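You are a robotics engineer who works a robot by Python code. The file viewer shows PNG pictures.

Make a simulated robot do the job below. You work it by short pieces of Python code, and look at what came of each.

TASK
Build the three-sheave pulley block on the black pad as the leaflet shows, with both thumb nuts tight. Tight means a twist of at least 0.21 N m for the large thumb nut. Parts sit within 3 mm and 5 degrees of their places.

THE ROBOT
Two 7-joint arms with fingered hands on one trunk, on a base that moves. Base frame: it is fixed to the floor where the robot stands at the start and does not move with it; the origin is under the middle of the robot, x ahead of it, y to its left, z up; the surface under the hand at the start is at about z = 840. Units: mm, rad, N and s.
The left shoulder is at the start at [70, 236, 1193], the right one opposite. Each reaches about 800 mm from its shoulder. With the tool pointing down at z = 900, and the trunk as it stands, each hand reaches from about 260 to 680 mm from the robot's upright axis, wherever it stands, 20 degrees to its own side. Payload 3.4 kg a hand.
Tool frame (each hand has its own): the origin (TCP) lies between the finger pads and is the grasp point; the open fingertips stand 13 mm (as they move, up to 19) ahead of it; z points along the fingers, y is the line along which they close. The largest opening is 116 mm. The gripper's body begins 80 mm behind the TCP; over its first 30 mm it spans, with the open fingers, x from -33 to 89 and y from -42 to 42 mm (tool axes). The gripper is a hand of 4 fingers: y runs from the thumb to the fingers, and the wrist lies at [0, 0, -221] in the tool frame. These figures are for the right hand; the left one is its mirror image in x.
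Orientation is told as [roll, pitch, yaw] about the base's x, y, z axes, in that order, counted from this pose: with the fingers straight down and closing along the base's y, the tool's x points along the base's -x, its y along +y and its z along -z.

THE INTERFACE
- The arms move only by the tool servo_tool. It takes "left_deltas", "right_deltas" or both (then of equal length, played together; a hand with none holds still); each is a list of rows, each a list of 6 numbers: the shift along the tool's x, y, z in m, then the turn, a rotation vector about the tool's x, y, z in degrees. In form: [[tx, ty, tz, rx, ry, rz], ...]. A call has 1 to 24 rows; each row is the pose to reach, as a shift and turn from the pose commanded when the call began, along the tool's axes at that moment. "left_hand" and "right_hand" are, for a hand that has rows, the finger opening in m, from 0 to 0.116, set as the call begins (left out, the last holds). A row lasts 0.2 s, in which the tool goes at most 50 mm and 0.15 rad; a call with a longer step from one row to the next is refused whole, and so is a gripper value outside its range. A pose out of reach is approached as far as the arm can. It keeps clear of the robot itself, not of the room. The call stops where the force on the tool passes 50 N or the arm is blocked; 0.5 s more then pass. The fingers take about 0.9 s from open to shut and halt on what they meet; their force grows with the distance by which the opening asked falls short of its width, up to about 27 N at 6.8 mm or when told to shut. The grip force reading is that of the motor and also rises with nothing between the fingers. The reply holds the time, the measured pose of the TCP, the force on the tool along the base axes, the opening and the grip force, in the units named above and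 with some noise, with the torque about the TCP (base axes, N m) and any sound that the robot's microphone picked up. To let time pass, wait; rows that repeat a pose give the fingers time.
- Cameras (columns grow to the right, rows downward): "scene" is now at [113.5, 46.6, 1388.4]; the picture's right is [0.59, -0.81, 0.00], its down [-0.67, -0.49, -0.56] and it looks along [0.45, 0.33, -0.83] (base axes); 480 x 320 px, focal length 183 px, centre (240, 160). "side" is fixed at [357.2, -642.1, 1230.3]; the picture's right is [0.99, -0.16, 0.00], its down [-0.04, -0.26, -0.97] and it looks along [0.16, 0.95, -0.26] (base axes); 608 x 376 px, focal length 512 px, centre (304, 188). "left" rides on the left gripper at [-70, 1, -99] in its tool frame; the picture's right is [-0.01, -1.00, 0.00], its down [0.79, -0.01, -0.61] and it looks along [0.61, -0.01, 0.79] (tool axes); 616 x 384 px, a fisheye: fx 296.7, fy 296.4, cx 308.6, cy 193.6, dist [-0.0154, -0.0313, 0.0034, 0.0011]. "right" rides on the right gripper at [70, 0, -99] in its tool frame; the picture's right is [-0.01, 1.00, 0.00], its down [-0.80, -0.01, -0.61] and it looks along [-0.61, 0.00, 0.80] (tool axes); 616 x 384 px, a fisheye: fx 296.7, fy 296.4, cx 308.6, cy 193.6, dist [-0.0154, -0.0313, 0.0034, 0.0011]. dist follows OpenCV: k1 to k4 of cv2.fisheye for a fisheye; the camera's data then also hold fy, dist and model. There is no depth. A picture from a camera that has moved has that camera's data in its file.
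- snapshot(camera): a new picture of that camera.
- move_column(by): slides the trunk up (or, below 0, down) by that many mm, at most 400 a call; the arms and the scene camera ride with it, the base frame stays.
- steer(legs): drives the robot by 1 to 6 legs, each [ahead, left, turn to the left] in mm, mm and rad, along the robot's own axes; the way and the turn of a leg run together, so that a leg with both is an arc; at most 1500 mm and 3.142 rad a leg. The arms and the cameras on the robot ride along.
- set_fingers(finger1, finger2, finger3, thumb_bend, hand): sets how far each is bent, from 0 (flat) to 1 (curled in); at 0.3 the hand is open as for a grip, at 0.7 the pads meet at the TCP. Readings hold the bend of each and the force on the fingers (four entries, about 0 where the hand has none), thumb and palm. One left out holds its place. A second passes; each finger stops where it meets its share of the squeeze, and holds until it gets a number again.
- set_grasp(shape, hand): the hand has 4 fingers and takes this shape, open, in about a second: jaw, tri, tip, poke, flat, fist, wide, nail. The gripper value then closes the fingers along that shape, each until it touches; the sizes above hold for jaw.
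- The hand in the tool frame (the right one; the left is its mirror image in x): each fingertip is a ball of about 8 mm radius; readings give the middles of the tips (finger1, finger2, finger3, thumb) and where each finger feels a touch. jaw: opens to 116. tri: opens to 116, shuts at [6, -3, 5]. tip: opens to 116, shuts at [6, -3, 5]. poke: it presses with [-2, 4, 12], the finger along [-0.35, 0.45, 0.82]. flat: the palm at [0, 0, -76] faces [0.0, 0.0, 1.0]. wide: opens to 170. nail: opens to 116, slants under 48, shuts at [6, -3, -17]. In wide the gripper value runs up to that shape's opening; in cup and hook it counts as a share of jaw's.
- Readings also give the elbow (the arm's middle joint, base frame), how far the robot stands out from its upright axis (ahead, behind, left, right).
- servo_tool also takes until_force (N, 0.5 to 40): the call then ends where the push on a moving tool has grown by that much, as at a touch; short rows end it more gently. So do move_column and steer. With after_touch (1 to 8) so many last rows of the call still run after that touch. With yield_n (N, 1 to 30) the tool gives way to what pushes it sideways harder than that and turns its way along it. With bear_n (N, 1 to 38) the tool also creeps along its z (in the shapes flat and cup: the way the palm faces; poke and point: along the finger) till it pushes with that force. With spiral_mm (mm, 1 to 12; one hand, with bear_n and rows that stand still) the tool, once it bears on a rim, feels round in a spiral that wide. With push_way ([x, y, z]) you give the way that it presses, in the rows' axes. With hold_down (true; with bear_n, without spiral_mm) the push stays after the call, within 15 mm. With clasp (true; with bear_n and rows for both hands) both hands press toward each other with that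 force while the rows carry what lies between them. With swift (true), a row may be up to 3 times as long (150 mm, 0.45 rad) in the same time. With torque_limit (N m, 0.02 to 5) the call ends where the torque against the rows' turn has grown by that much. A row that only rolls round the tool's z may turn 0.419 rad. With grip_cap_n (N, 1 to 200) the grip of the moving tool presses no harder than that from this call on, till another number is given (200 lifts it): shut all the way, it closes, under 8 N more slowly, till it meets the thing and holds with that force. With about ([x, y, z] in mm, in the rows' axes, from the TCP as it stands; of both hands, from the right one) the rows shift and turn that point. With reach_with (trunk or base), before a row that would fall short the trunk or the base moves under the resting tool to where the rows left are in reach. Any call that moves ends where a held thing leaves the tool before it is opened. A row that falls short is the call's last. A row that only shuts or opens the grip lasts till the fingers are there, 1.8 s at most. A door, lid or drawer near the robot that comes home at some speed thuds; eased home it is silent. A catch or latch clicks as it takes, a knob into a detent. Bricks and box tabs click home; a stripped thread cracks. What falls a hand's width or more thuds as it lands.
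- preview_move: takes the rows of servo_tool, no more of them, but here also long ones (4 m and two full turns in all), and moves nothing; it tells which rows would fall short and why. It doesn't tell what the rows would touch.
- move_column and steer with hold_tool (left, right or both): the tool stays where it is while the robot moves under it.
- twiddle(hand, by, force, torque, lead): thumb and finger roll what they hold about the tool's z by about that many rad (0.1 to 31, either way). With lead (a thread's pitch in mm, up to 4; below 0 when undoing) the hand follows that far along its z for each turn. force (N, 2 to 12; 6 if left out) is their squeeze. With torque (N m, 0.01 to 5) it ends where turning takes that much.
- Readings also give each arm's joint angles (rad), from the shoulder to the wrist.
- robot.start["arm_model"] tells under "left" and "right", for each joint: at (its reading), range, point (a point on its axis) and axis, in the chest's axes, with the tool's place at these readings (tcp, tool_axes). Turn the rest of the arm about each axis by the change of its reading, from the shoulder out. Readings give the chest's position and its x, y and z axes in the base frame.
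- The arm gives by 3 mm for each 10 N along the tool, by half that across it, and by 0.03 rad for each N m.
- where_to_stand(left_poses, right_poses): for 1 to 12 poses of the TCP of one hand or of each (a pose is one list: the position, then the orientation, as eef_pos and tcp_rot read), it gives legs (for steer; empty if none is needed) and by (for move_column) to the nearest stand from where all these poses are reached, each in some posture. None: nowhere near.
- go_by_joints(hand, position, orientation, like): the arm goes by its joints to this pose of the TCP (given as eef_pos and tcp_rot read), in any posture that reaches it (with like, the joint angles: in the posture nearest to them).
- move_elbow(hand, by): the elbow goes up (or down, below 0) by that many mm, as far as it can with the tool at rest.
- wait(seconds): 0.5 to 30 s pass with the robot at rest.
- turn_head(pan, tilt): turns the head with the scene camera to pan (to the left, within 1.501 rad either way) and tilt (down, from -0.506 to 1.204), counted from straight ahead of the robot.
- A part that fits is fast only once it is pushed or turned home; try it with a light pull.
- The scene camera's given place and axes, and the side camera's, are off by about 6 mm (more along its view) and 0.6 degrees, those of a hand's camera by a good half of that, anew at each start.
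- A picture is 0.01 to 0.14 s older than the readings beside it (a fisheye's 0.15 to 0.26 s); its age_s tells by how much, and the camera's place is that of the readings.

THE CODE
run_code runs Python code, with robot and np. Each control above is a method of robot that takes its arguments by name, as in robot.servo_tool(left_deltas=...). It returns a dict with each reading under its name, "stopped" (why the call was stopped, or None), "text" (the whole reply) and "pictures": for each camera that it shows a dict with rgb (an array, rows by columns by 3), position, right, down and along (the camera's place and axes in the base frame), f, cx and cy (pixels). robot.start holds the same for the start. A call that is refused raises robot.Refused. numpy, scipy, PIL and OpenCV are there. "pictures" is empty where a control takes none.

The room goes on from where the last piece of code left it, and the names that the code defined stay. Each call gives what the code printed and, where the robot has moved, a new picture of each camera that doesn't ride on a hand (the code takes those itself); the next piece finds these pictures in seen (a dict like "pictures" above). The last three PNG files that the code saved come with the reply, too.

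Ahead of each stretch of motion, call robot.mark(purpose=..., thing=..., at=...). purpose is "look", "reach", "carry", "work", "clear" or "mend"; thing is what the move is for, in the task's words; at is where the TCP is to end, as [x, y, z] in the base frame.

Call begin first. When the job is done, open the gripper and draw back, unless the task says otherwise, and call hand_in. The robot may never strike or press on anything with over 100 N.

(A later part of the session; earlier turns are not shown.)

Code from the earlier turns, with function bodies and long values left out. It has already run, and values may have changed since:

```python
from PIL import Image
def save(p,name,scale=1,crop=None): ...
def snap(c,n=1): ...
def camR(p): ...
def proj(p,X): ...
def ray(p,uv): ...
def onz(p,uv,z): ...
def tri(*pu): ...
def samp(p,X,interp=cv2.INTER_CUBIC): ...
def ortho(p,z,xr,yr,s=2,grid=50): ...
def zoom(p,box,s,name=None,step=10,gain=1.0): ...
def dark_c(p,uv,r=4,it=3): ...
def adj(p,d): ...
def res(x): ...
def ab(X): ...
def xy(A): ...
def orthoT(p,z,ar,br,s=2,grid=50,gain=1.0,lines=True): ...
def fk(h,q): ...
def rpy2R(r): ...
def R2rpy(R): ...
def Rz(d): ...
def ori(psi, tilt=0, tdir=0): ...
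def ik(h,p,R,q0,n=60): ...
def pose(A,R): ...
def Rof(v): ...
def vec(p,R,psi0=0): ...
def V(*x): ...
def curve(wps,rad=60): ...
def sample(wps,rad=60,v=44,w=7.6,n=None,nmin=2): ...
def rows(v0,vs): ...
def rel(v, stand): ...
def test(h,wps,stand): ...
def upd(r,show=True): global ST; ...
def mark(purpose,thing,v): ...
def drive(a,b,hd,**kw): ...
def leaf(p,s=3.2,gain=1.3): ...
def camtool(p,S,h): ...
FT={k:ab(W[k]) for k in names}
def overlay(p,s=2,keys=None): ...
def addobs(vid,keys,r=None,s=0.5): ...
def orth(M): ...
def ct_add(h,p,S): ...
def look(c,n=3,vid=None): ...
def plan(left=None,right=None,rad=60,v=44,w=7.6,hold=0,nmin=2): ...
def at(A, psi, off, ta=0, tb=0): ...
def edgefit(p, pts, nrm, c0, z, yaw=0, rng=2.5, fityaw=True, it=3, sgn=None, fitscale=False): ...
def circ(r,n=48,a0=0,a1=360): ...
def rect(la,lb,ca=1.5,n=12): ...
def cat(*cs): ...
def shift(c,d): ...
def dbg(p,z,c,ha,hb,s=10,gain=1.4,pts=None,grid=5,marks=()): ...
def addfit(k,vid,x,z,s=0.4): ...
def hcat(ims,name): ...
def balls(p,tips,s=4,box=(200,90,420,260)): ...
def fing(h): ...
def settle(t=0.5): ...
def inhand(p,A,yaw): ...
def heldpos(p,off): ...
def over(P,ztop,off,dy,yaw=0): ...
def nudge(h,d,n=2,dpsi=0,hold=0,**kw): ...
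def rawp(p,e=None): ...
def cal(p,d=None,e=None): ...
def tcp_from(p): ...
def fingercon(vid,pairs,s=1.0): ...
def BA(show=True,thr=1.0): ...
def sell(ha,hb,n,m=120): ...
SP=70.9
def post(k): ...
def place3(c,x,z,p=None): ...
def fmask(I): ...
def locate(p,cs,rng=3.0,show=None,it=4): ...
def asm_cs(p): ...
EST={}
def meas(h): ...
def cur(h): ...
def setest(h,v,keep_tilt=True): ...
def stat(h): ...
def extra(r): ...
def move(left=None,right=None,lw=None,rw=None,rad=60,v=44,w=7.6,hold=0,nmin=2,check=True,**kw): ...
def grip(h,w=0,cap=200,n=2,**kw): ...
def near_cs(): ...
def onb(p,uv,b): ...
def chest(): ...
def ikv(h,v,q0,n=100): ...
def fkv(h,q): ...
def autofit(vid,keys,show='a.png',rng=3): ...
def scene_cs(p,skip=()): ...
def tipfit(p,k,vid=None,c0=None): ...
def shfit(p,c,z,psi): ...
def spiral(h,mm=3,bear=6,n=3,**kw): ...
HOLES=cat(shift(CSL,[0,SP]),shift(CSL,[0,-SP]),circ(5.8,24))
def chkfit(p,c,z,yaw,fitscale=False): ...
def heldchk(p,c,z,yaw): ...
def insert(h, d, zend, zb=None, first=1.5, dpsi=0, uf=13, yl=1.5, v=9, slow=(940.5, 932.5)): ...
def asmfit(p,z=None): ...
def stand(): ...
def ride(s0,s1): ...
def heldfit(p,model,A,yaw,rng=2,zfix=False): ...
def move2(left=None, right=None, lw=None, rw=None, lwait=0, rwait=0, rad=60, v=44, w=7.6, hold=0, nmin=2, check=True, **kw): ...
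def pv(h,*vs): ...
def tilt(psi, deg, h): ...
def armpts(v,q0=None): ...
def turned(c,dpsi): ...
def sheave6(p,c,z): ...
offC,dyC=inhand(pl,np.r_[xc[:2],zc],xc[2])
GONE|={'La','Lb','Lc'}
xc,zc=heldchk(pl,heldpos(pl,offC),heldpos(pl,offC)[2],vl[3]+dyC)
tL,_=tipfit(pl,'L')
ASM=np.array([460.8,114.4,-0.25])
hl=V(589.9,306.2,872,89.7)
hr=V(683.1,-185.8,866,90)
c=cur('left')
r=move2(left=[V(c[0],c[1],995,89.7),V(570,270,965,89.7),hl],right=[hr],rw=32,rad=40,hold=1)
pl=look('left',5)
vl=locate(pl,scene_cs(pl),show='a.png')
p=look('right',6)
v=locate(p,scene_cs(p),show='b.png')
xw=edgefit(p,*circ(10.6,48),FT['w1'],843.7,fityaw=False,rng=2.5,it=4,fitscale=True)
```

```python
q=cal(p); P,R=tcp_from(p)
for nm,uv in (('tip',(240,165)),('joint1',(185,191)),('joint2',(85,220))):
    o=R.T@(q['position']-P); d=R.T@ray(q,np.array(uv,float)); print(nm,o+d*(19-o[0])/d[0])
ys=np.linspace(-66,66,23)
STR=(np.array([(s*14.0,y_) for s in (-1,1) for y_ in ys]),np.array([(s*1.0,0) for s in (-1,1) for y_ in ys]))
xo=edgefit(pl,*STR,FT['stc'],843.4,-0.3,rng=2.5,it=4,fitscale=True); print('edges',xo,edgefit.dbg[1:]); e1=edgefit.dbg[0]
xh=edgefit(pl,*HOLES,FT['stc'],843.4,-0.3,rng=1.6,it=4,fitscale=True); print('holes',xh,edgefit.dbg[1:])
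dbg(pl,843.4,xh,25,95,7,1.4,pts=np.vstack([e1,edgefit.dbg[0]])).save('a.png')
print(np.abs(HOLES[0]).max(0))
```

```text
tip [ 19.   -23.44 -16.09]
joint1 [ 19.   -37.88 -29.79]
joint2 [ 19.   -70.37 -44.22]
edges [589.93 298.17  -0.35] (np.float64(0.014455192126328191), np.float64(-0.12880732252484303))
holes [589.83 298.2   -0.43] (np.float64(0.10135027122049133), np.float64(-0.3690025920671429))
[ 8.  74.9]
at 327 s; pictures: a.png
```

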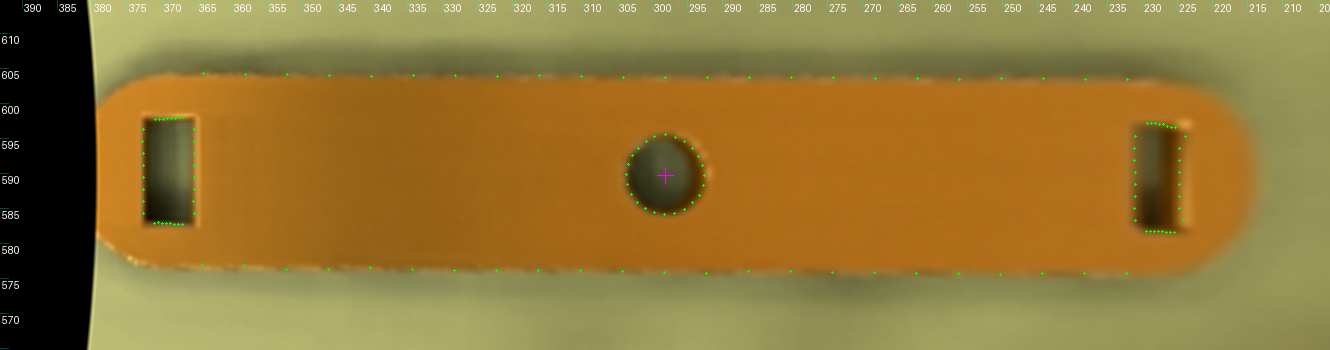

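```python
setest('left',vl); setest('right',v)
gs=V(589.9,306.1,836.5,89.62); c=cur('left')
vs=[np.r_[gs[:2],z,gs[3:]] for z in (869,866,862,858,852,845,839,836.5,836.5)]
mark('reach','strap',gs)
r=upd(robot.servo_tool(left_deltas=rows(c,vs),left_hand=0.038)); EST['left']=gs.copy(); extra(r); stat('left'); fing('left')
pl=look('left',5); vl=locate(pl,scene_cs(pl),show='a.png'); print(vl)
xo=edgefit(pl,*STR,FT['stc'],843.4,-0.3,rng=2.5,it=4,fitscale=True); print('edges',xo,edgefit.dbg[1:],inhand(pl,np.r_[xo[:2],843.4],xo[2]))
```

```text
left t 329.3 [589.6, 303.0, 836.9, 89.6, 0.1, -0.3] F [-0.1 -0.2  0.5] T [-0.01 -0.02  0.02] w 37.8 g 0.1 stop None
  nail tips [[-18.6, 26.6, -15.9], [19.5, 26.6, -16.1], [18.8, -26.2, -17.7], [-19.7, -25.7, -15.5]] bend [0.61, 0.61, 0.61, 0.48] ff [0.0, 0.0, 0.1, 0.0, 0.0, 0.0] []
  locate: e [-0.6  -1.06 -0.95  0.01  0.01  0.02] inliers 46 / 57
[589.39 303.14 836.34  89.57   0.17  -0.32]
edges [589.95 298.17  -0.36] (np.float64(0.09814743425266767), np.float64(-0.10111539737588325)) (array([ 5.  , -0.62, -7.03]), np.float64(-89.92562793938185))
at 329 s; pictures: scene, side, a.png
```

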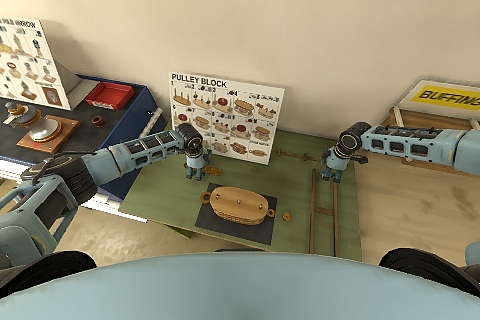

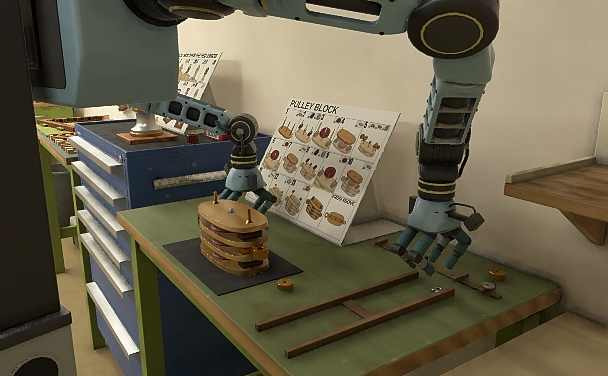

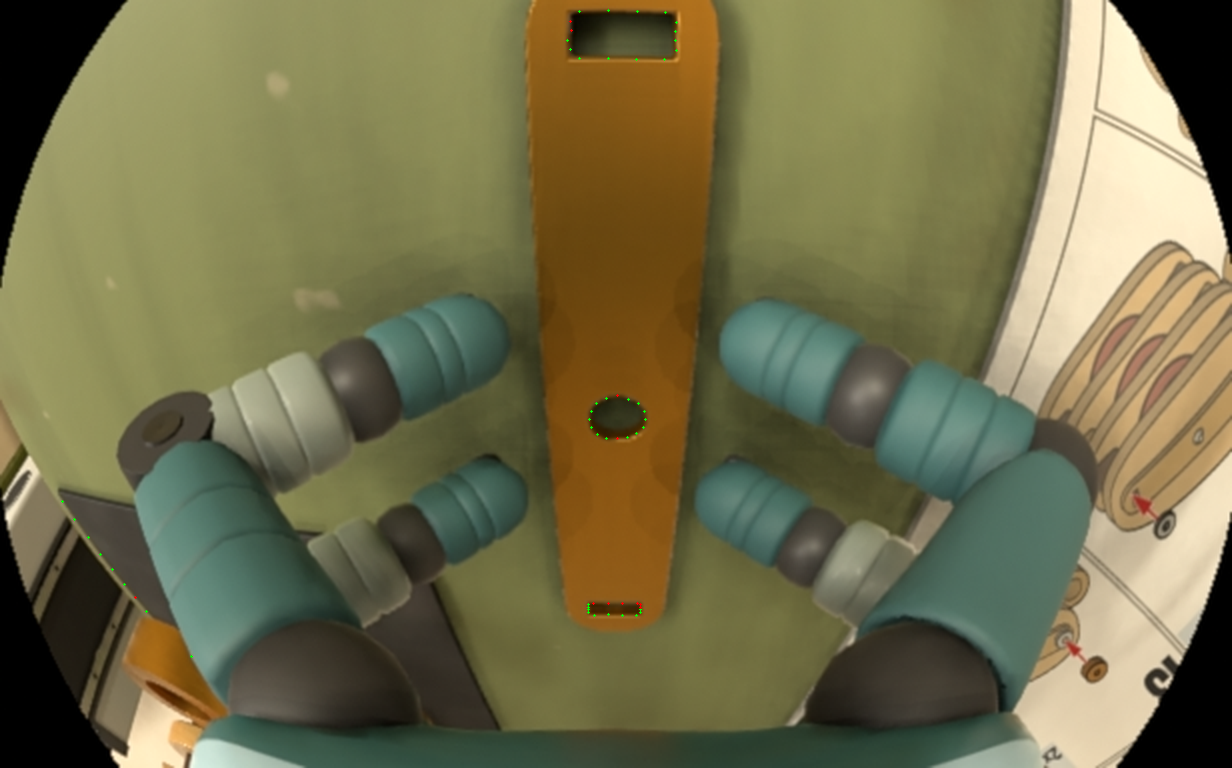

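```python
setest('left',vl)
mark('reach','strap',V(589.9,303.2,832))
r=upd(robot.servo_tool(left_deltas=[[0,-0.0005,0,0,0,0]]*3,bear_n=3)); extra(r); stat('left'); fing('left')
r=upd(robot.servo_tool(left_deltas=[[0]*6]*4,left_hand=0,grip_cap_n=6,bear_n=3)); extra(r); m=stat('left'); fing('left')
pl=look('left',5); vl=locate(pl,scene_cs(pl,skip=('sta','stb','stc')),show='a.png'); print(vl)
xo=edgefit(pl,*STR,FT['stc'],843.4,-0.3,rng=2.5,it=4,fitscale=True); print('edges',xo,edgefit.dbg[1:],inhand(pl,np.r_[xo[:2],843.4],xo[2]))
```

```text
left t 330.4 [590.6, 303.6, 833.4, 89.6, 0.2, -0.3] F [ 0.2  0.  -0.2] T [-0.01  0.02  0.03] w 38.0 g 0.1 stop None
  nail tips [[-18.6, 26.6, -15.9], [19.5, 26.6, -16.1], [18.8, -26.2, -17.7], [-19.7, -25.7, -15.5]] bend [0.61, 0.61, 0.61, 0.48] ff [0.0, 0.0, 0.0, 0.0, 0.0, 0.0] []
left t 332.5 [589.7, 303.9, 834.2, 89.6, 0.2, -0.2] F [ 0.4 -0.2  2. ] T [ 0.02  0.   -0.04] w 16.5 g 6.1 stop None
  nail tips [[-18.7, 17.2, -17.1], [19.1, 15.4, -16.5], [19.5, -16.9, -17.8], [-19.0, -16.0, -17.2]] bend [0.7, 0.7, 0.7, 0.48] ff [5.6, 6.5, 4.8, 0.0, 7.6, 0.1] [('left_touch', [[-20.5, 14.0, -7.8], [17.9, 13.8, -9.3], [20.0, -14.2, -9.0], [-18.5, -14.0, -8.7]])]
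  locate: e [-0.02 -0.    0.05  0.    0.   -0.  ] inliers 8 / 9
[589.61 304.19 833.71  89.66   0.21  -0.21]
edges [589.21 298.17  -0.22] (np.float64(0.10354612172963404), np.float64(-0.13363818980566952)) (array([ 6.05,  0.33, -9.67]), np.float64(-89.87696695659481))
at 332 s; pictures: scene, side, a.png
```

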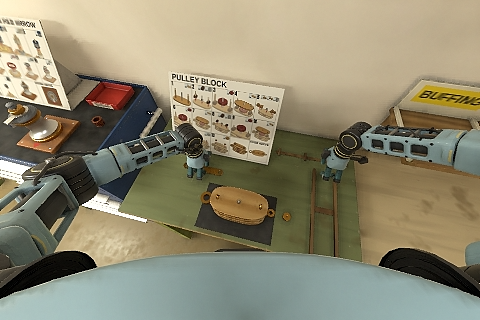

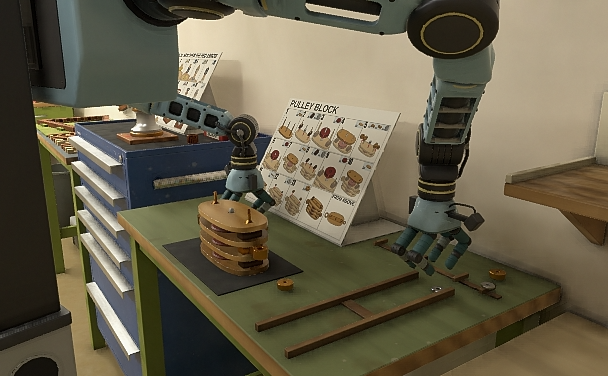

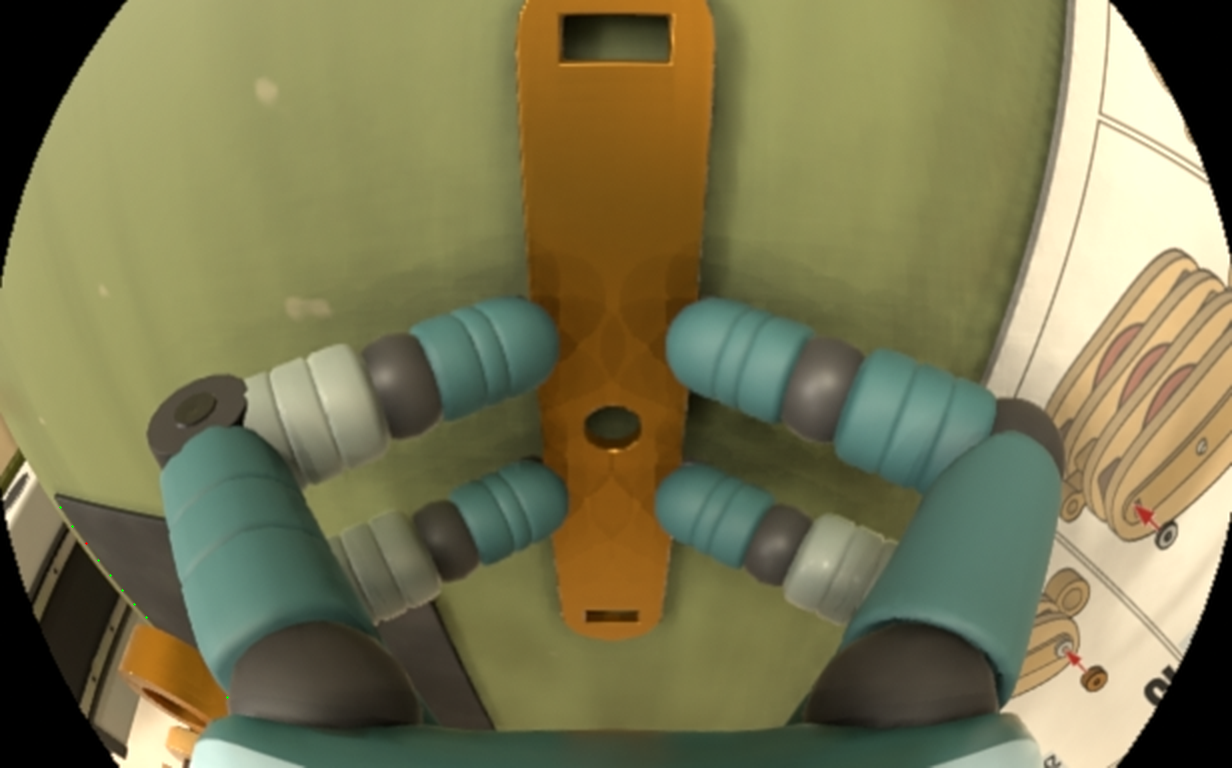

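```python
offT,dyT=inhand(pl,np.r_[xo[:2],843.4],xo[2]); setest('left',vl); GONE|={'sta','stb','stc'}
c=cur('left'); d=cur('right')
gw=V(683.5,-185.8,835.8,90)
vsL=[c+[0,0,dz,0,0,0] for dz in (4,11,19,27,35,35)]
vsR=[np.r_[gw[:2],z,gw[3:]] for z in (859,852,845,839,835.8,835.8)]
mark('carry','strap',vsL[-1])
r=upd(robot.servo_tool(left_deltas=rows(c,vsL),right_deltas=rows(d,vsR))); extra(r)
EST['left']=vsL[-1].copy(); EST['right']=gw.copy(); stat('left'); fing('left'); stat('right'); fing('right')
pl=look('left',5); vl=locate(pl,scene_cs(pl),show='a.png'); print(vl); hp=heldpos(pl,offT); print(hp)
xo=edgefit(pl,*STR,hp,hp[2],-0.3,rng=2.5,it=4,fitscale=True); print('edges',xo,edgefit.dbg[1:])
xh=edgefit(pl,*HOLES,hp,hp[2],-0.3,rng=1.6,it=4,fitscale=True); print('holes',xh,edgefit.dbg[1:])
p=look('right',6); v=locate(p,scene_cs(p),show='b.png'); print(v)
xw=edgefit(p,*circ(10.6,48),FT['w1'],843.7,fityaw=False,rng=2.5,it=4,fitscale=True); print(xw,edgefit.dbg[1:],inhand(p,np.r_[xw[:2],843.7],0))
```

```text
left t 333.9 [591.8, 304.4, 867.2, 89.6, 0.2, -0.3] F [ 0.3 -0.  -1.1] T [-0.    0.04 -0.04] w 16.4 g 5.6 stop None
  nail tips [[-18.7, 17.2, -17.1], [19.1, 15.4, -16.5], [18.6, -16.0, -16.8], [-19.0, -16.0, -17.2]] bend [0.7, 0.7, 0.7, 0.48] ff [4.9, 5.4, 4.3, 0.0, 6.0, 0.0] [('left_touch', [[-20.9, 13.9, -8.3], [17.2, 14.6, -9.3], [19.8, -13.9, -9.4], [-17.7, -13.7, -9.3]])]
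right t 333.9 [683.2, -185.0, 837.3, 90.0, -0.1, -0.1] F [-0.3 -0.3  0.5] T [ 0.   -0.01 -0.02] w 31.7 g 0.1 stop None
  nail tips [[18.8, 24.2, -16.5], [-18.9, 24.3, -17.6], [-19.2, -24.3, -16.3], [18.6, -24.5, -17.1]] bend [0.63, 0.62, 0.62, 0.48] ff [0.0, 0.1, 0.0, 0.0, 0.1, 0.1] []
  locate: e [ 0.55  0.   -1.05  0.01 -0.02  0.  ] inliers 7 / 8
[593.47 305.38 865.86  89.5    0.22  -0.25]
[593.05 299.38 875.56]
edges [592.96 299.38  -0.51] (np.float64(0.10507637532645825), np.float64(-0.3769883344968118))
holes [593.1  300.1   -0.37] (np.float64(0.1062745740913116), np.float64(-0.48730961519451854))
  locate: e [ 1.44 -0.63  0.54 -0.03 -0.04 -0.  ] inliers 19 / 27
[ 683.5  -185.38  837.37   89.93   -0.01   -0.05]
[ 682.8  -204.51    0.  ] (np.float64(0.10174772264830811), np.float64(0.12612690367397503)) (array([19.14,  0.67, -6.31]), np.float64(-89.92755917880459))
at 334 s; pictures: scene, side, a.png, b.png
```

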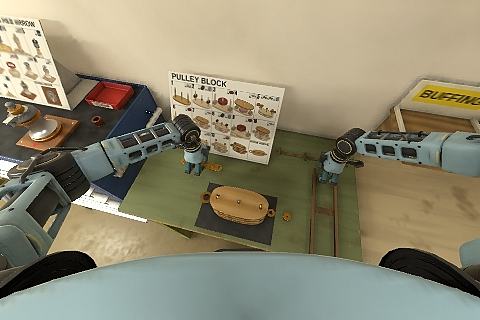

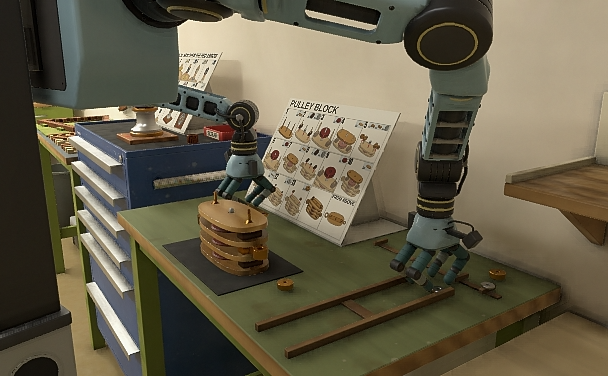

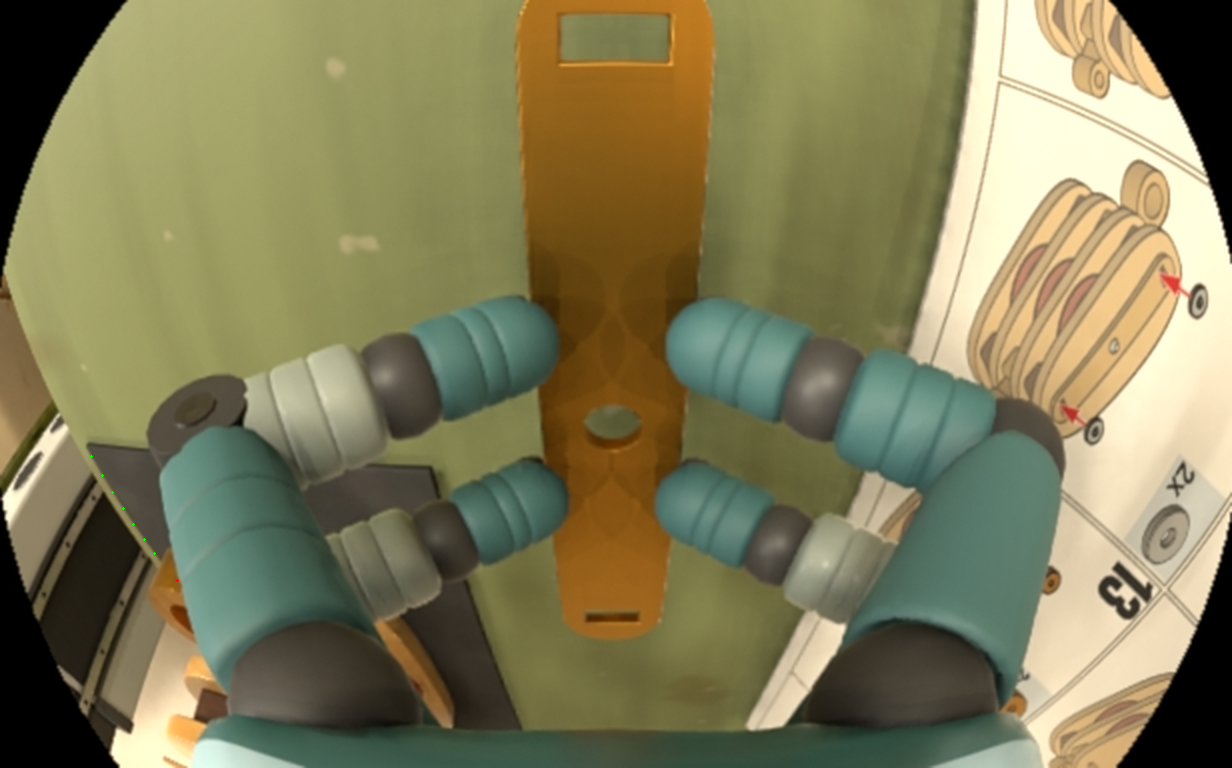

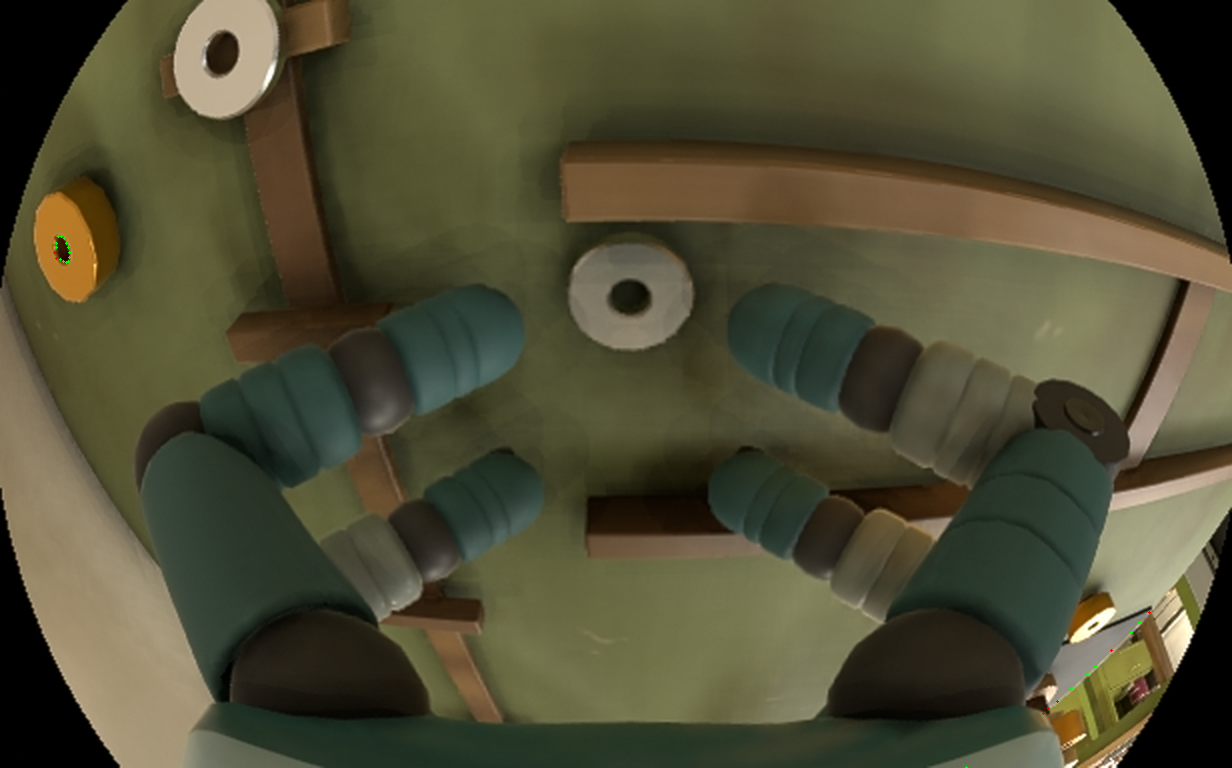

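```python
setest('left',(vl+meas('left'))/2); offT[2]=-9.0
hl=over(ASM,968.5,offT,dyT,ASM[2]); print(hl); c=cur('left')
mark('carry','strap',hl)
r=move2(left=[V(585,292,972,hl[3]),V(hl[0]+8,hl[1]+12,973,hl[3]),hl],rad=35,v=28,hold=2)
fing('left')
pl=look('left',6); vl=locate(pl,asm_cs(pl)+scene_cs(pl),show='a.png'); print(vl); hp=heldpos(pl,offT); print(hp); y=asmfit(pl)
xo=edgefit(pl,*STR,hp,hp[2],-0.3,rng=2.0,it=4,fitscale=True); print('edges',xo,edgefit.dbg[1:])
xh=edgefit(pl,*HOLES,hp,hp[2],-0.3,rng=1.4,it=4,fitscale=True); print('holes',xh,edgefit.dbg[1:])
slotL=xh[:2]+Rz(xo[2])[:2,:2]@[0,SP]; print('slotL',slotL,post('L'),ab(cal(pl)['position']))
dbg(pl,957.4,post('L'),12,12,30,1.4,grid=2,marks=[slotL],pts=[]).save('b.png')
```

```text
[461.17 120.45 959.5   89.63   0.     0.  ]
left t 337.0 [459.3, 119.7, 961.1, 89.7, 0.2, -0.2] F [ 0.2 -0.2 -1.5] T [0.04 0.01 0.03] w 16.3 g 5.8 stop None
  nail tips [[-18.7, 17.2, -17.1], [19.1, 15.4, -16.5], [18.6, -16.0, -16.8], [-19.0, -16.0, -17.2]] bend [0.7, 0.7, 0.7, 0.48] ff [4.8, 4.7, 4.1, 0.0, 5.4, 0.0] [('left_touch', [[-20.3, 13.4, -8.4], [16.6, 13.8, -9.0], [20.0, -14.8, -8.7], [-18.3, -14.6, -8.7]])]
  locate: e [-0.59  1.15  0.57  0.01 -0.01  0.01] inliers 71 / 87
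[458.95 121.16 961.63  89.64   0.25  -0.13]
[458.55 115.14 970.65]
  cheek [460.85 114.16  -0.19] 0.11
edges [458.48 115.14  -0.23] (np.float64(0.10367217566074138), np.float64(-0.14763434124224226))
holes [458.57 115.5   -0.17] (np.float64(0.2219523949818853), np.float64(-0.4812060753619971))
slotL [458.85 186.4 ] [461.11 185.3 ] [ 458.69  191.32 1057.36]
at 337 s; pictures: scene, side, a.png, b.png
```

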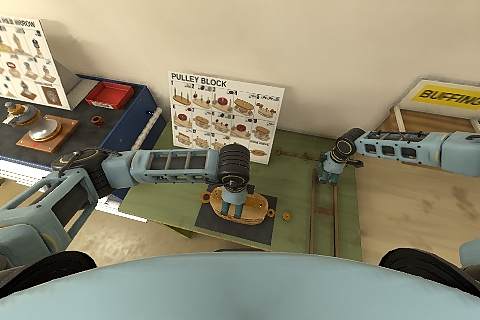

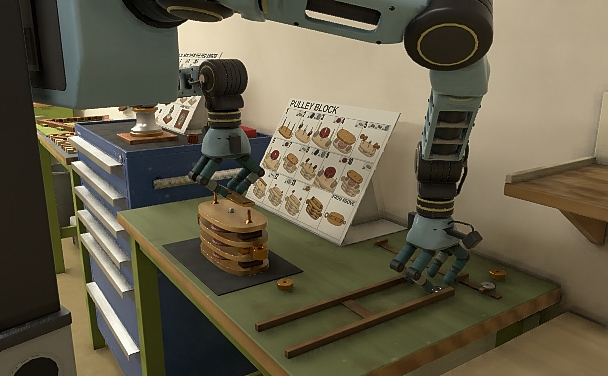

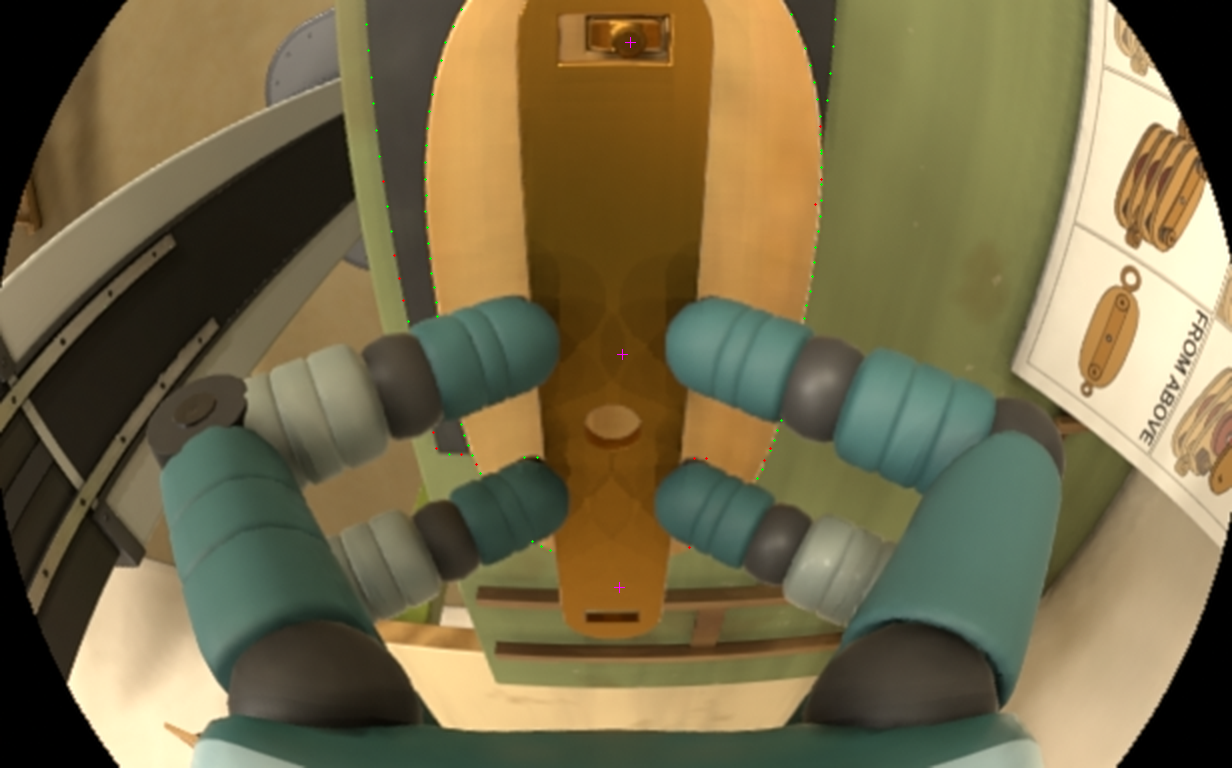

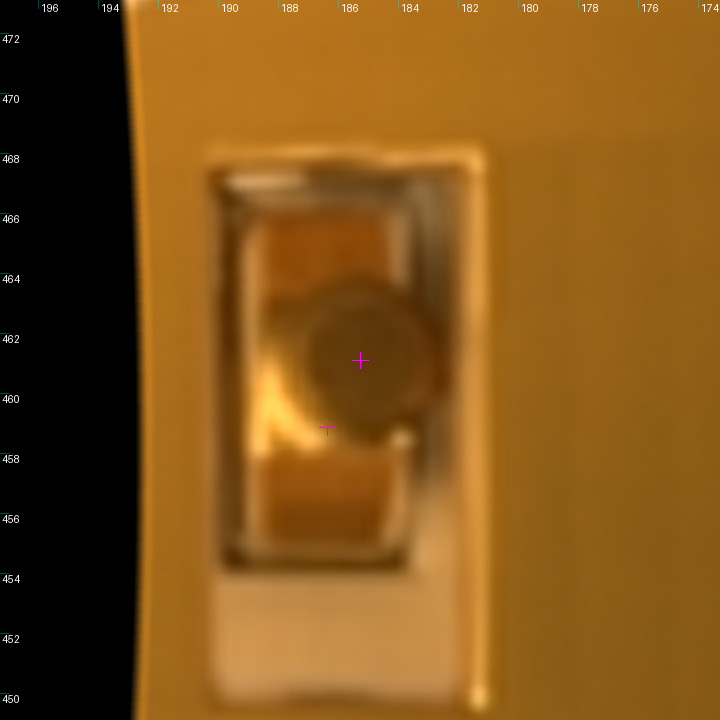

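```python
setest('left',vl)
mark('carry','strap',V(461.2,119.6,927))
r=insert('left',np.array([2.3,-1.5]),926.0,zb=967.2,dpsi=0.0,first=3,uf=6,yl=0,v=6,slow=(941.5,933))
pl=look('left',4); Image.fromarray(np.clip(pl['rgb']*1.3,0,255).astype(np.uint8)).resize((1232,768),Image.LANCZOS).save('a.png')
zoom(look('side',3),(190,170,280,250),10,'b.png',gain=1.3)
```

```text
left t 340.6 [462.3, 117.1, 928.0, 89.7, 0.3, -0.3] F [-0.2  0.3  2.4] T [0.05 0.03 0.  ] w 16.4 g 6.0 stop None
  nail tips [[-18.7, 17.2, -17.1], [19.1, 15.4, -16.5], [18.2, -16.3, -17.9], [-19.0, -16.0, -17.2]] bend [0.7, 0.7, 0.7, 0.48] ff [5.5, 5.8, 5.3, 0.0, 6.1, 0.1] [('left_touch', [[-19.9, 13.9, -8.7], [17.0, 13.9, -8.5], [20.3, -13.5, -8.7], [-18.4, -14.3, -9.2]])]
at 341 s; pictures: scene, side, a.png, b.png
```

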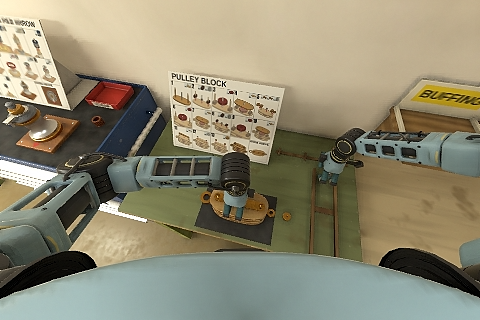

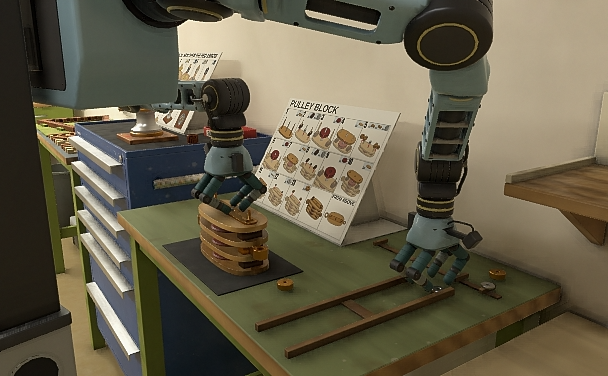

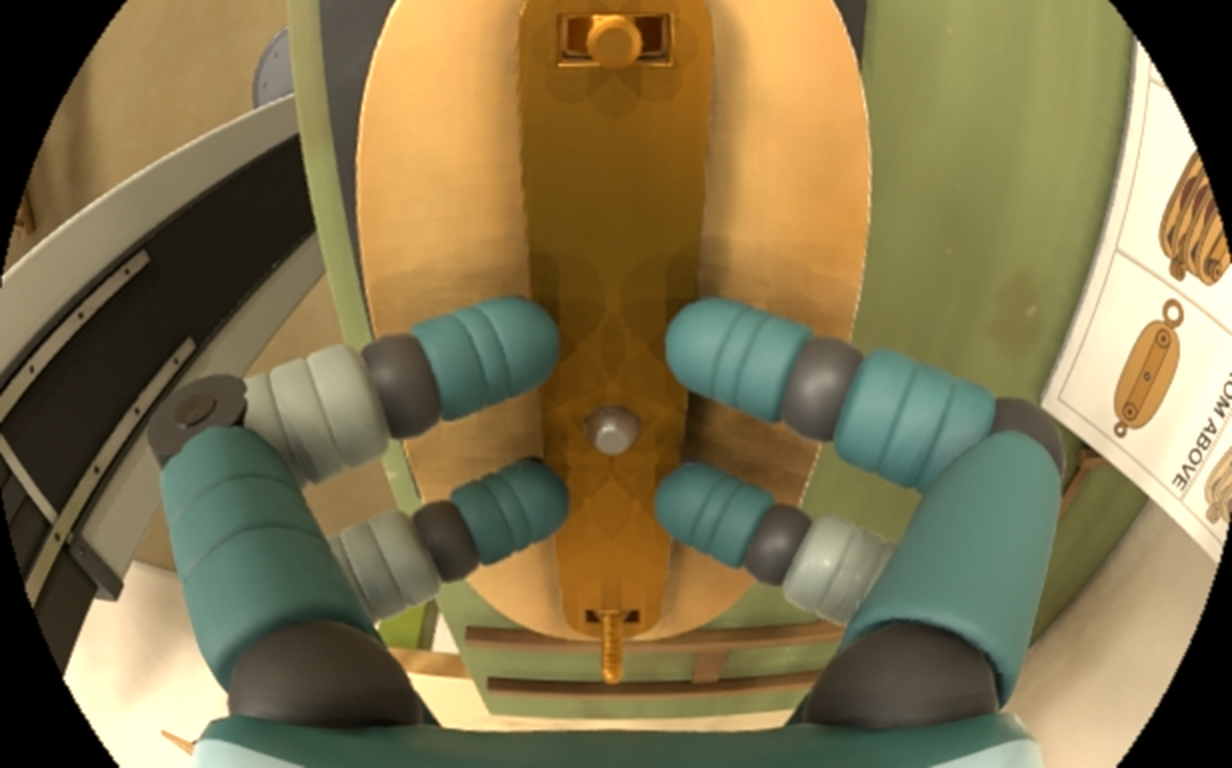

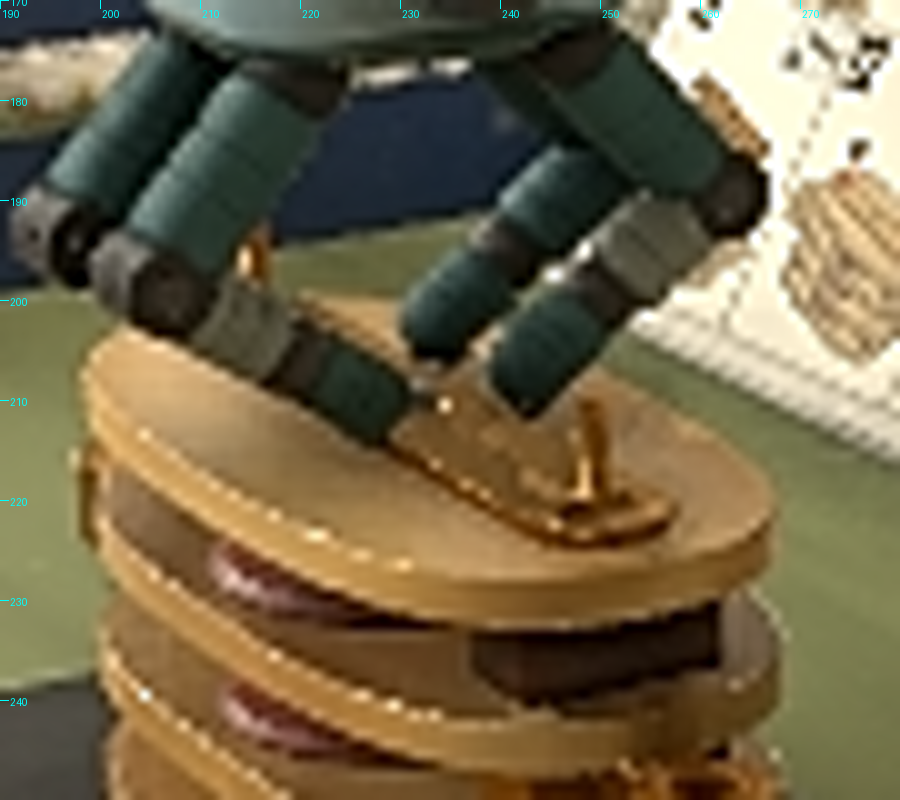

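```python
setest('left',(meas('left')+cur('left'))/2); c=cur('left')
park=V(461,360,985,89.7)
mark('clear','strap',park)
r=move2(left=[V(c[0],c[1],985,89.7),park],lw=42,lwait=2,rad=25)
setest('right',v)
mark('mend','washer',V(682.8,-185.5,833.5))
r=upd(robot.servo_tool(right_deltas=[[0,0.0006,0.002,0,0,0]]*4,bear_n=3)); extra(r); stat('right'); fing('right')
r=upd(robot.servo_tool(right_deltas=[[0]*6]*4,right_hand=0,grip_cap_n=5,bear_n=3)); extra(r); m=stat('right'); fing('right')
p=look('right',6); v=locate(p,scene_cs(p),show='b.png'); print(v)
xw=edgefit(p,*circ(10.6,48),xw,843.7,fityaw=False,rng=2.5,it=4,fitscale=True); print(xw,edgefit.dbg[1:],inhand(p,np.r_[xw[:2],843.7],0))
pl=look('left',4); vl=locate(pl,asm_cs(pl)+scene_cs(pl),show='a.png'); print(vl)
```

```text
left t 344.8 [460.4, 359.2, 983.8, 89.6, 0.2, -0.4] F [-1.3  0.  -0.4] T [ 0.03 -0.01 -0.02] w 41.2 g 0.0 stop None
right t 345.9 [682.8, -184.6, 831.4, 90.0, -0.0, -0.1] F [ 0.2 -0.4  0.2] T [0.05 0.06 0.05] w 31.8 g 0.2 stop None
  nail tips [[18.8, 24.2, -16.5], [-18.9, 24.3, -17.6], [-19.2, -24.3, -16.3], [18.6, -24.5, -17.1]] bend [0.63, 0.62, 0.62, 0.48] ff [0.7, 1.3, 0.6, 0.0, 0.1, 0.0] [('right_touch', [[16.9, 22.0, -7.9], [-18.8, 23.3, -8.2], [-20.3, -23.4, -8.6], None])]
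right t 347.3 [682.8, -184.6, 830.9, 90.0, -0.0, -0.2] F [ 0.2 -0.3  2.4] T [ 0.04 -0.01  0.03] w 10.1 g 5.3 stop None
  nail tips [[19.0, 16.1, -18.1], [-18.8, 7.7, -17.5], [-19.2, -6.6, -17.6], [18.9, -16.7, -17.7]] bend [0.7, 0.76, 0.76, 0.48] ff [0.2, 0.0, 0.1, 0.0, 0.5, 0.1] [('right_touch', [None, None, None, [20.2, -10.2, -13.4]])]
  locate: e [ 0.56  0.42  0.27 -0.01 -0.02 -0.  ] inliers 20 / 25
[ 683.02 -184.81  831.47   89.99   -0.1    -0.16]
[ 682.79 -204.15    0.  ] (np.float64(0.22071113185774693), np.float64(-0.04537175217139939)) (array([ 19.37,   0.24, -12.17]), np.float64(-89.98935162654175))
  locate: e [ 0.16  0.33 -1.43  0.03  0.    0.03] inliers 101 / 116
[462.03 360.1  982.6   89.52   0.24  -0.35]
at 347 s; pictures: scene, side, b.png, a.png
```

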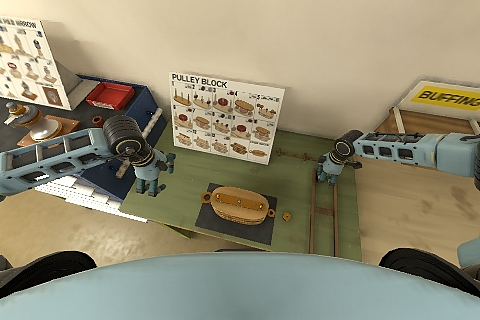

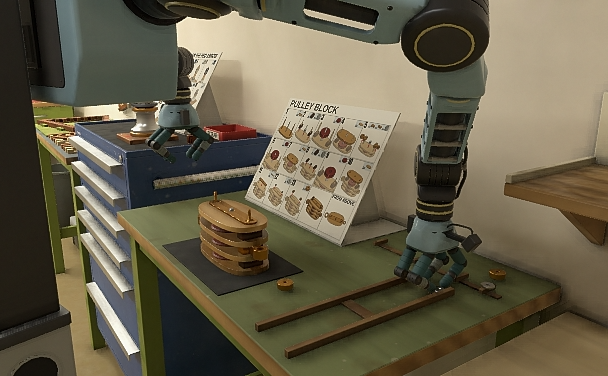

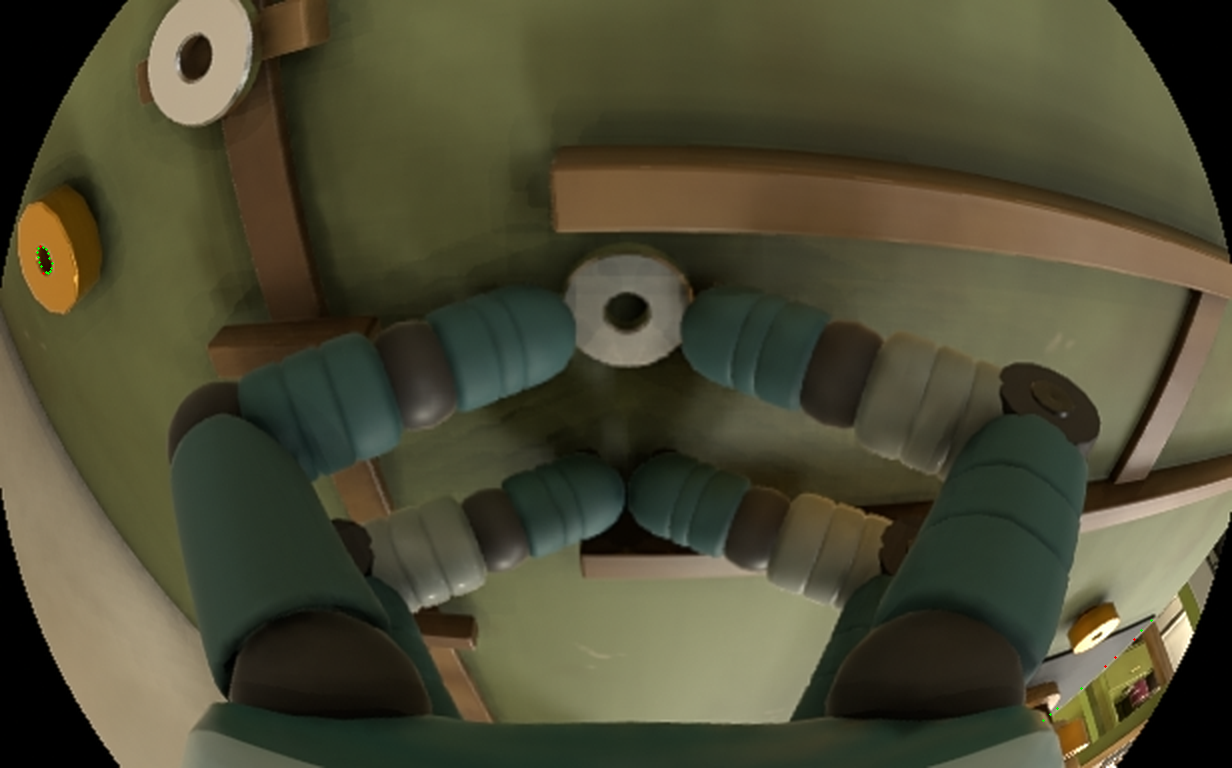

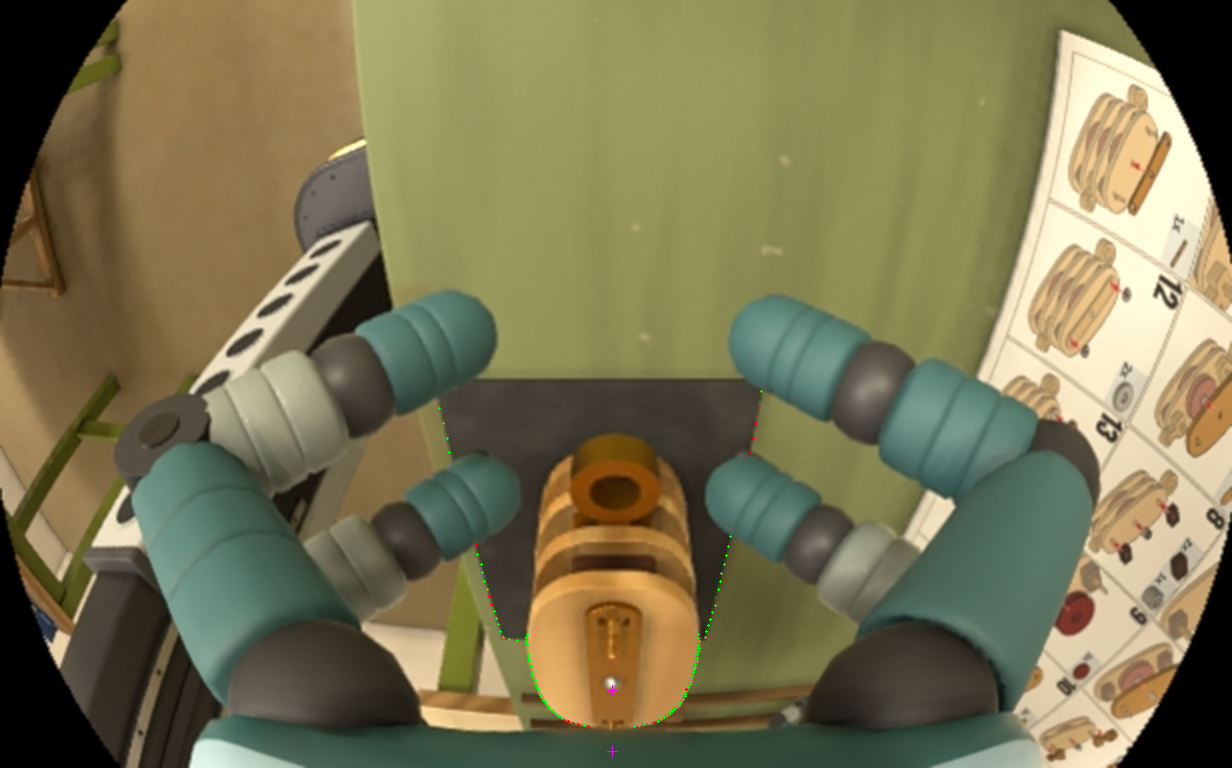

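```python
r=upd(robot.servo_tool(right_deltas=[[0]*6]*4,bear_n=3)); extra(r); m=stat('right'); fing('right')
p=look('right',6); v=locate(p,scene_cs(p),show='b.png'); print(v)
xw=edgefit(p,*circ(10.6,48),xw,843.7,fityaw=False,rng=2.5,it=4,fitscale=True); print(xw,edgefit.dbg[1:],inhand(p,np.r_[xw[:2],843.7],0))
```

```text
right t 348.5 [682.8, -184.5, 831.1, 90.0, -0.1, -0.3] F [0.  0.  3.4] T [-0.04 -0.   -0.02] w 8.9 g 5.0 stop None
  nail tips [[20.0, 13.4, -18.9], [-19.2, 5.8, -18.4], [-17.9, -6.1, -19.5], [19.5, -13.9, -19.3]] bend [0.72, 0.76, 0.76, 0.48] ff [4.4, 0.0, 0.0, 0.1, 4.3, 0.1] [('right_touch', [[18.2, 10.8, -11.6], None, None, [20.4, -10.4, -11.7]])]
  locate: e [ 0.35  0.3   0.37 -0.   -0.01  0.  ] inliers 17 / 25
[ 682.83 -184.85  831.77   89.97   -0.09   -0.24]
[ 682.55 -204.58    0.  ] (np.float64(0.5432486682898047), np.float64(0.24496025239491967)) (array([ 19.78,   0.29, -11.84]), np.float64(-89.97413240603521))
at 348 s; pictures: scene, side, b.png
```

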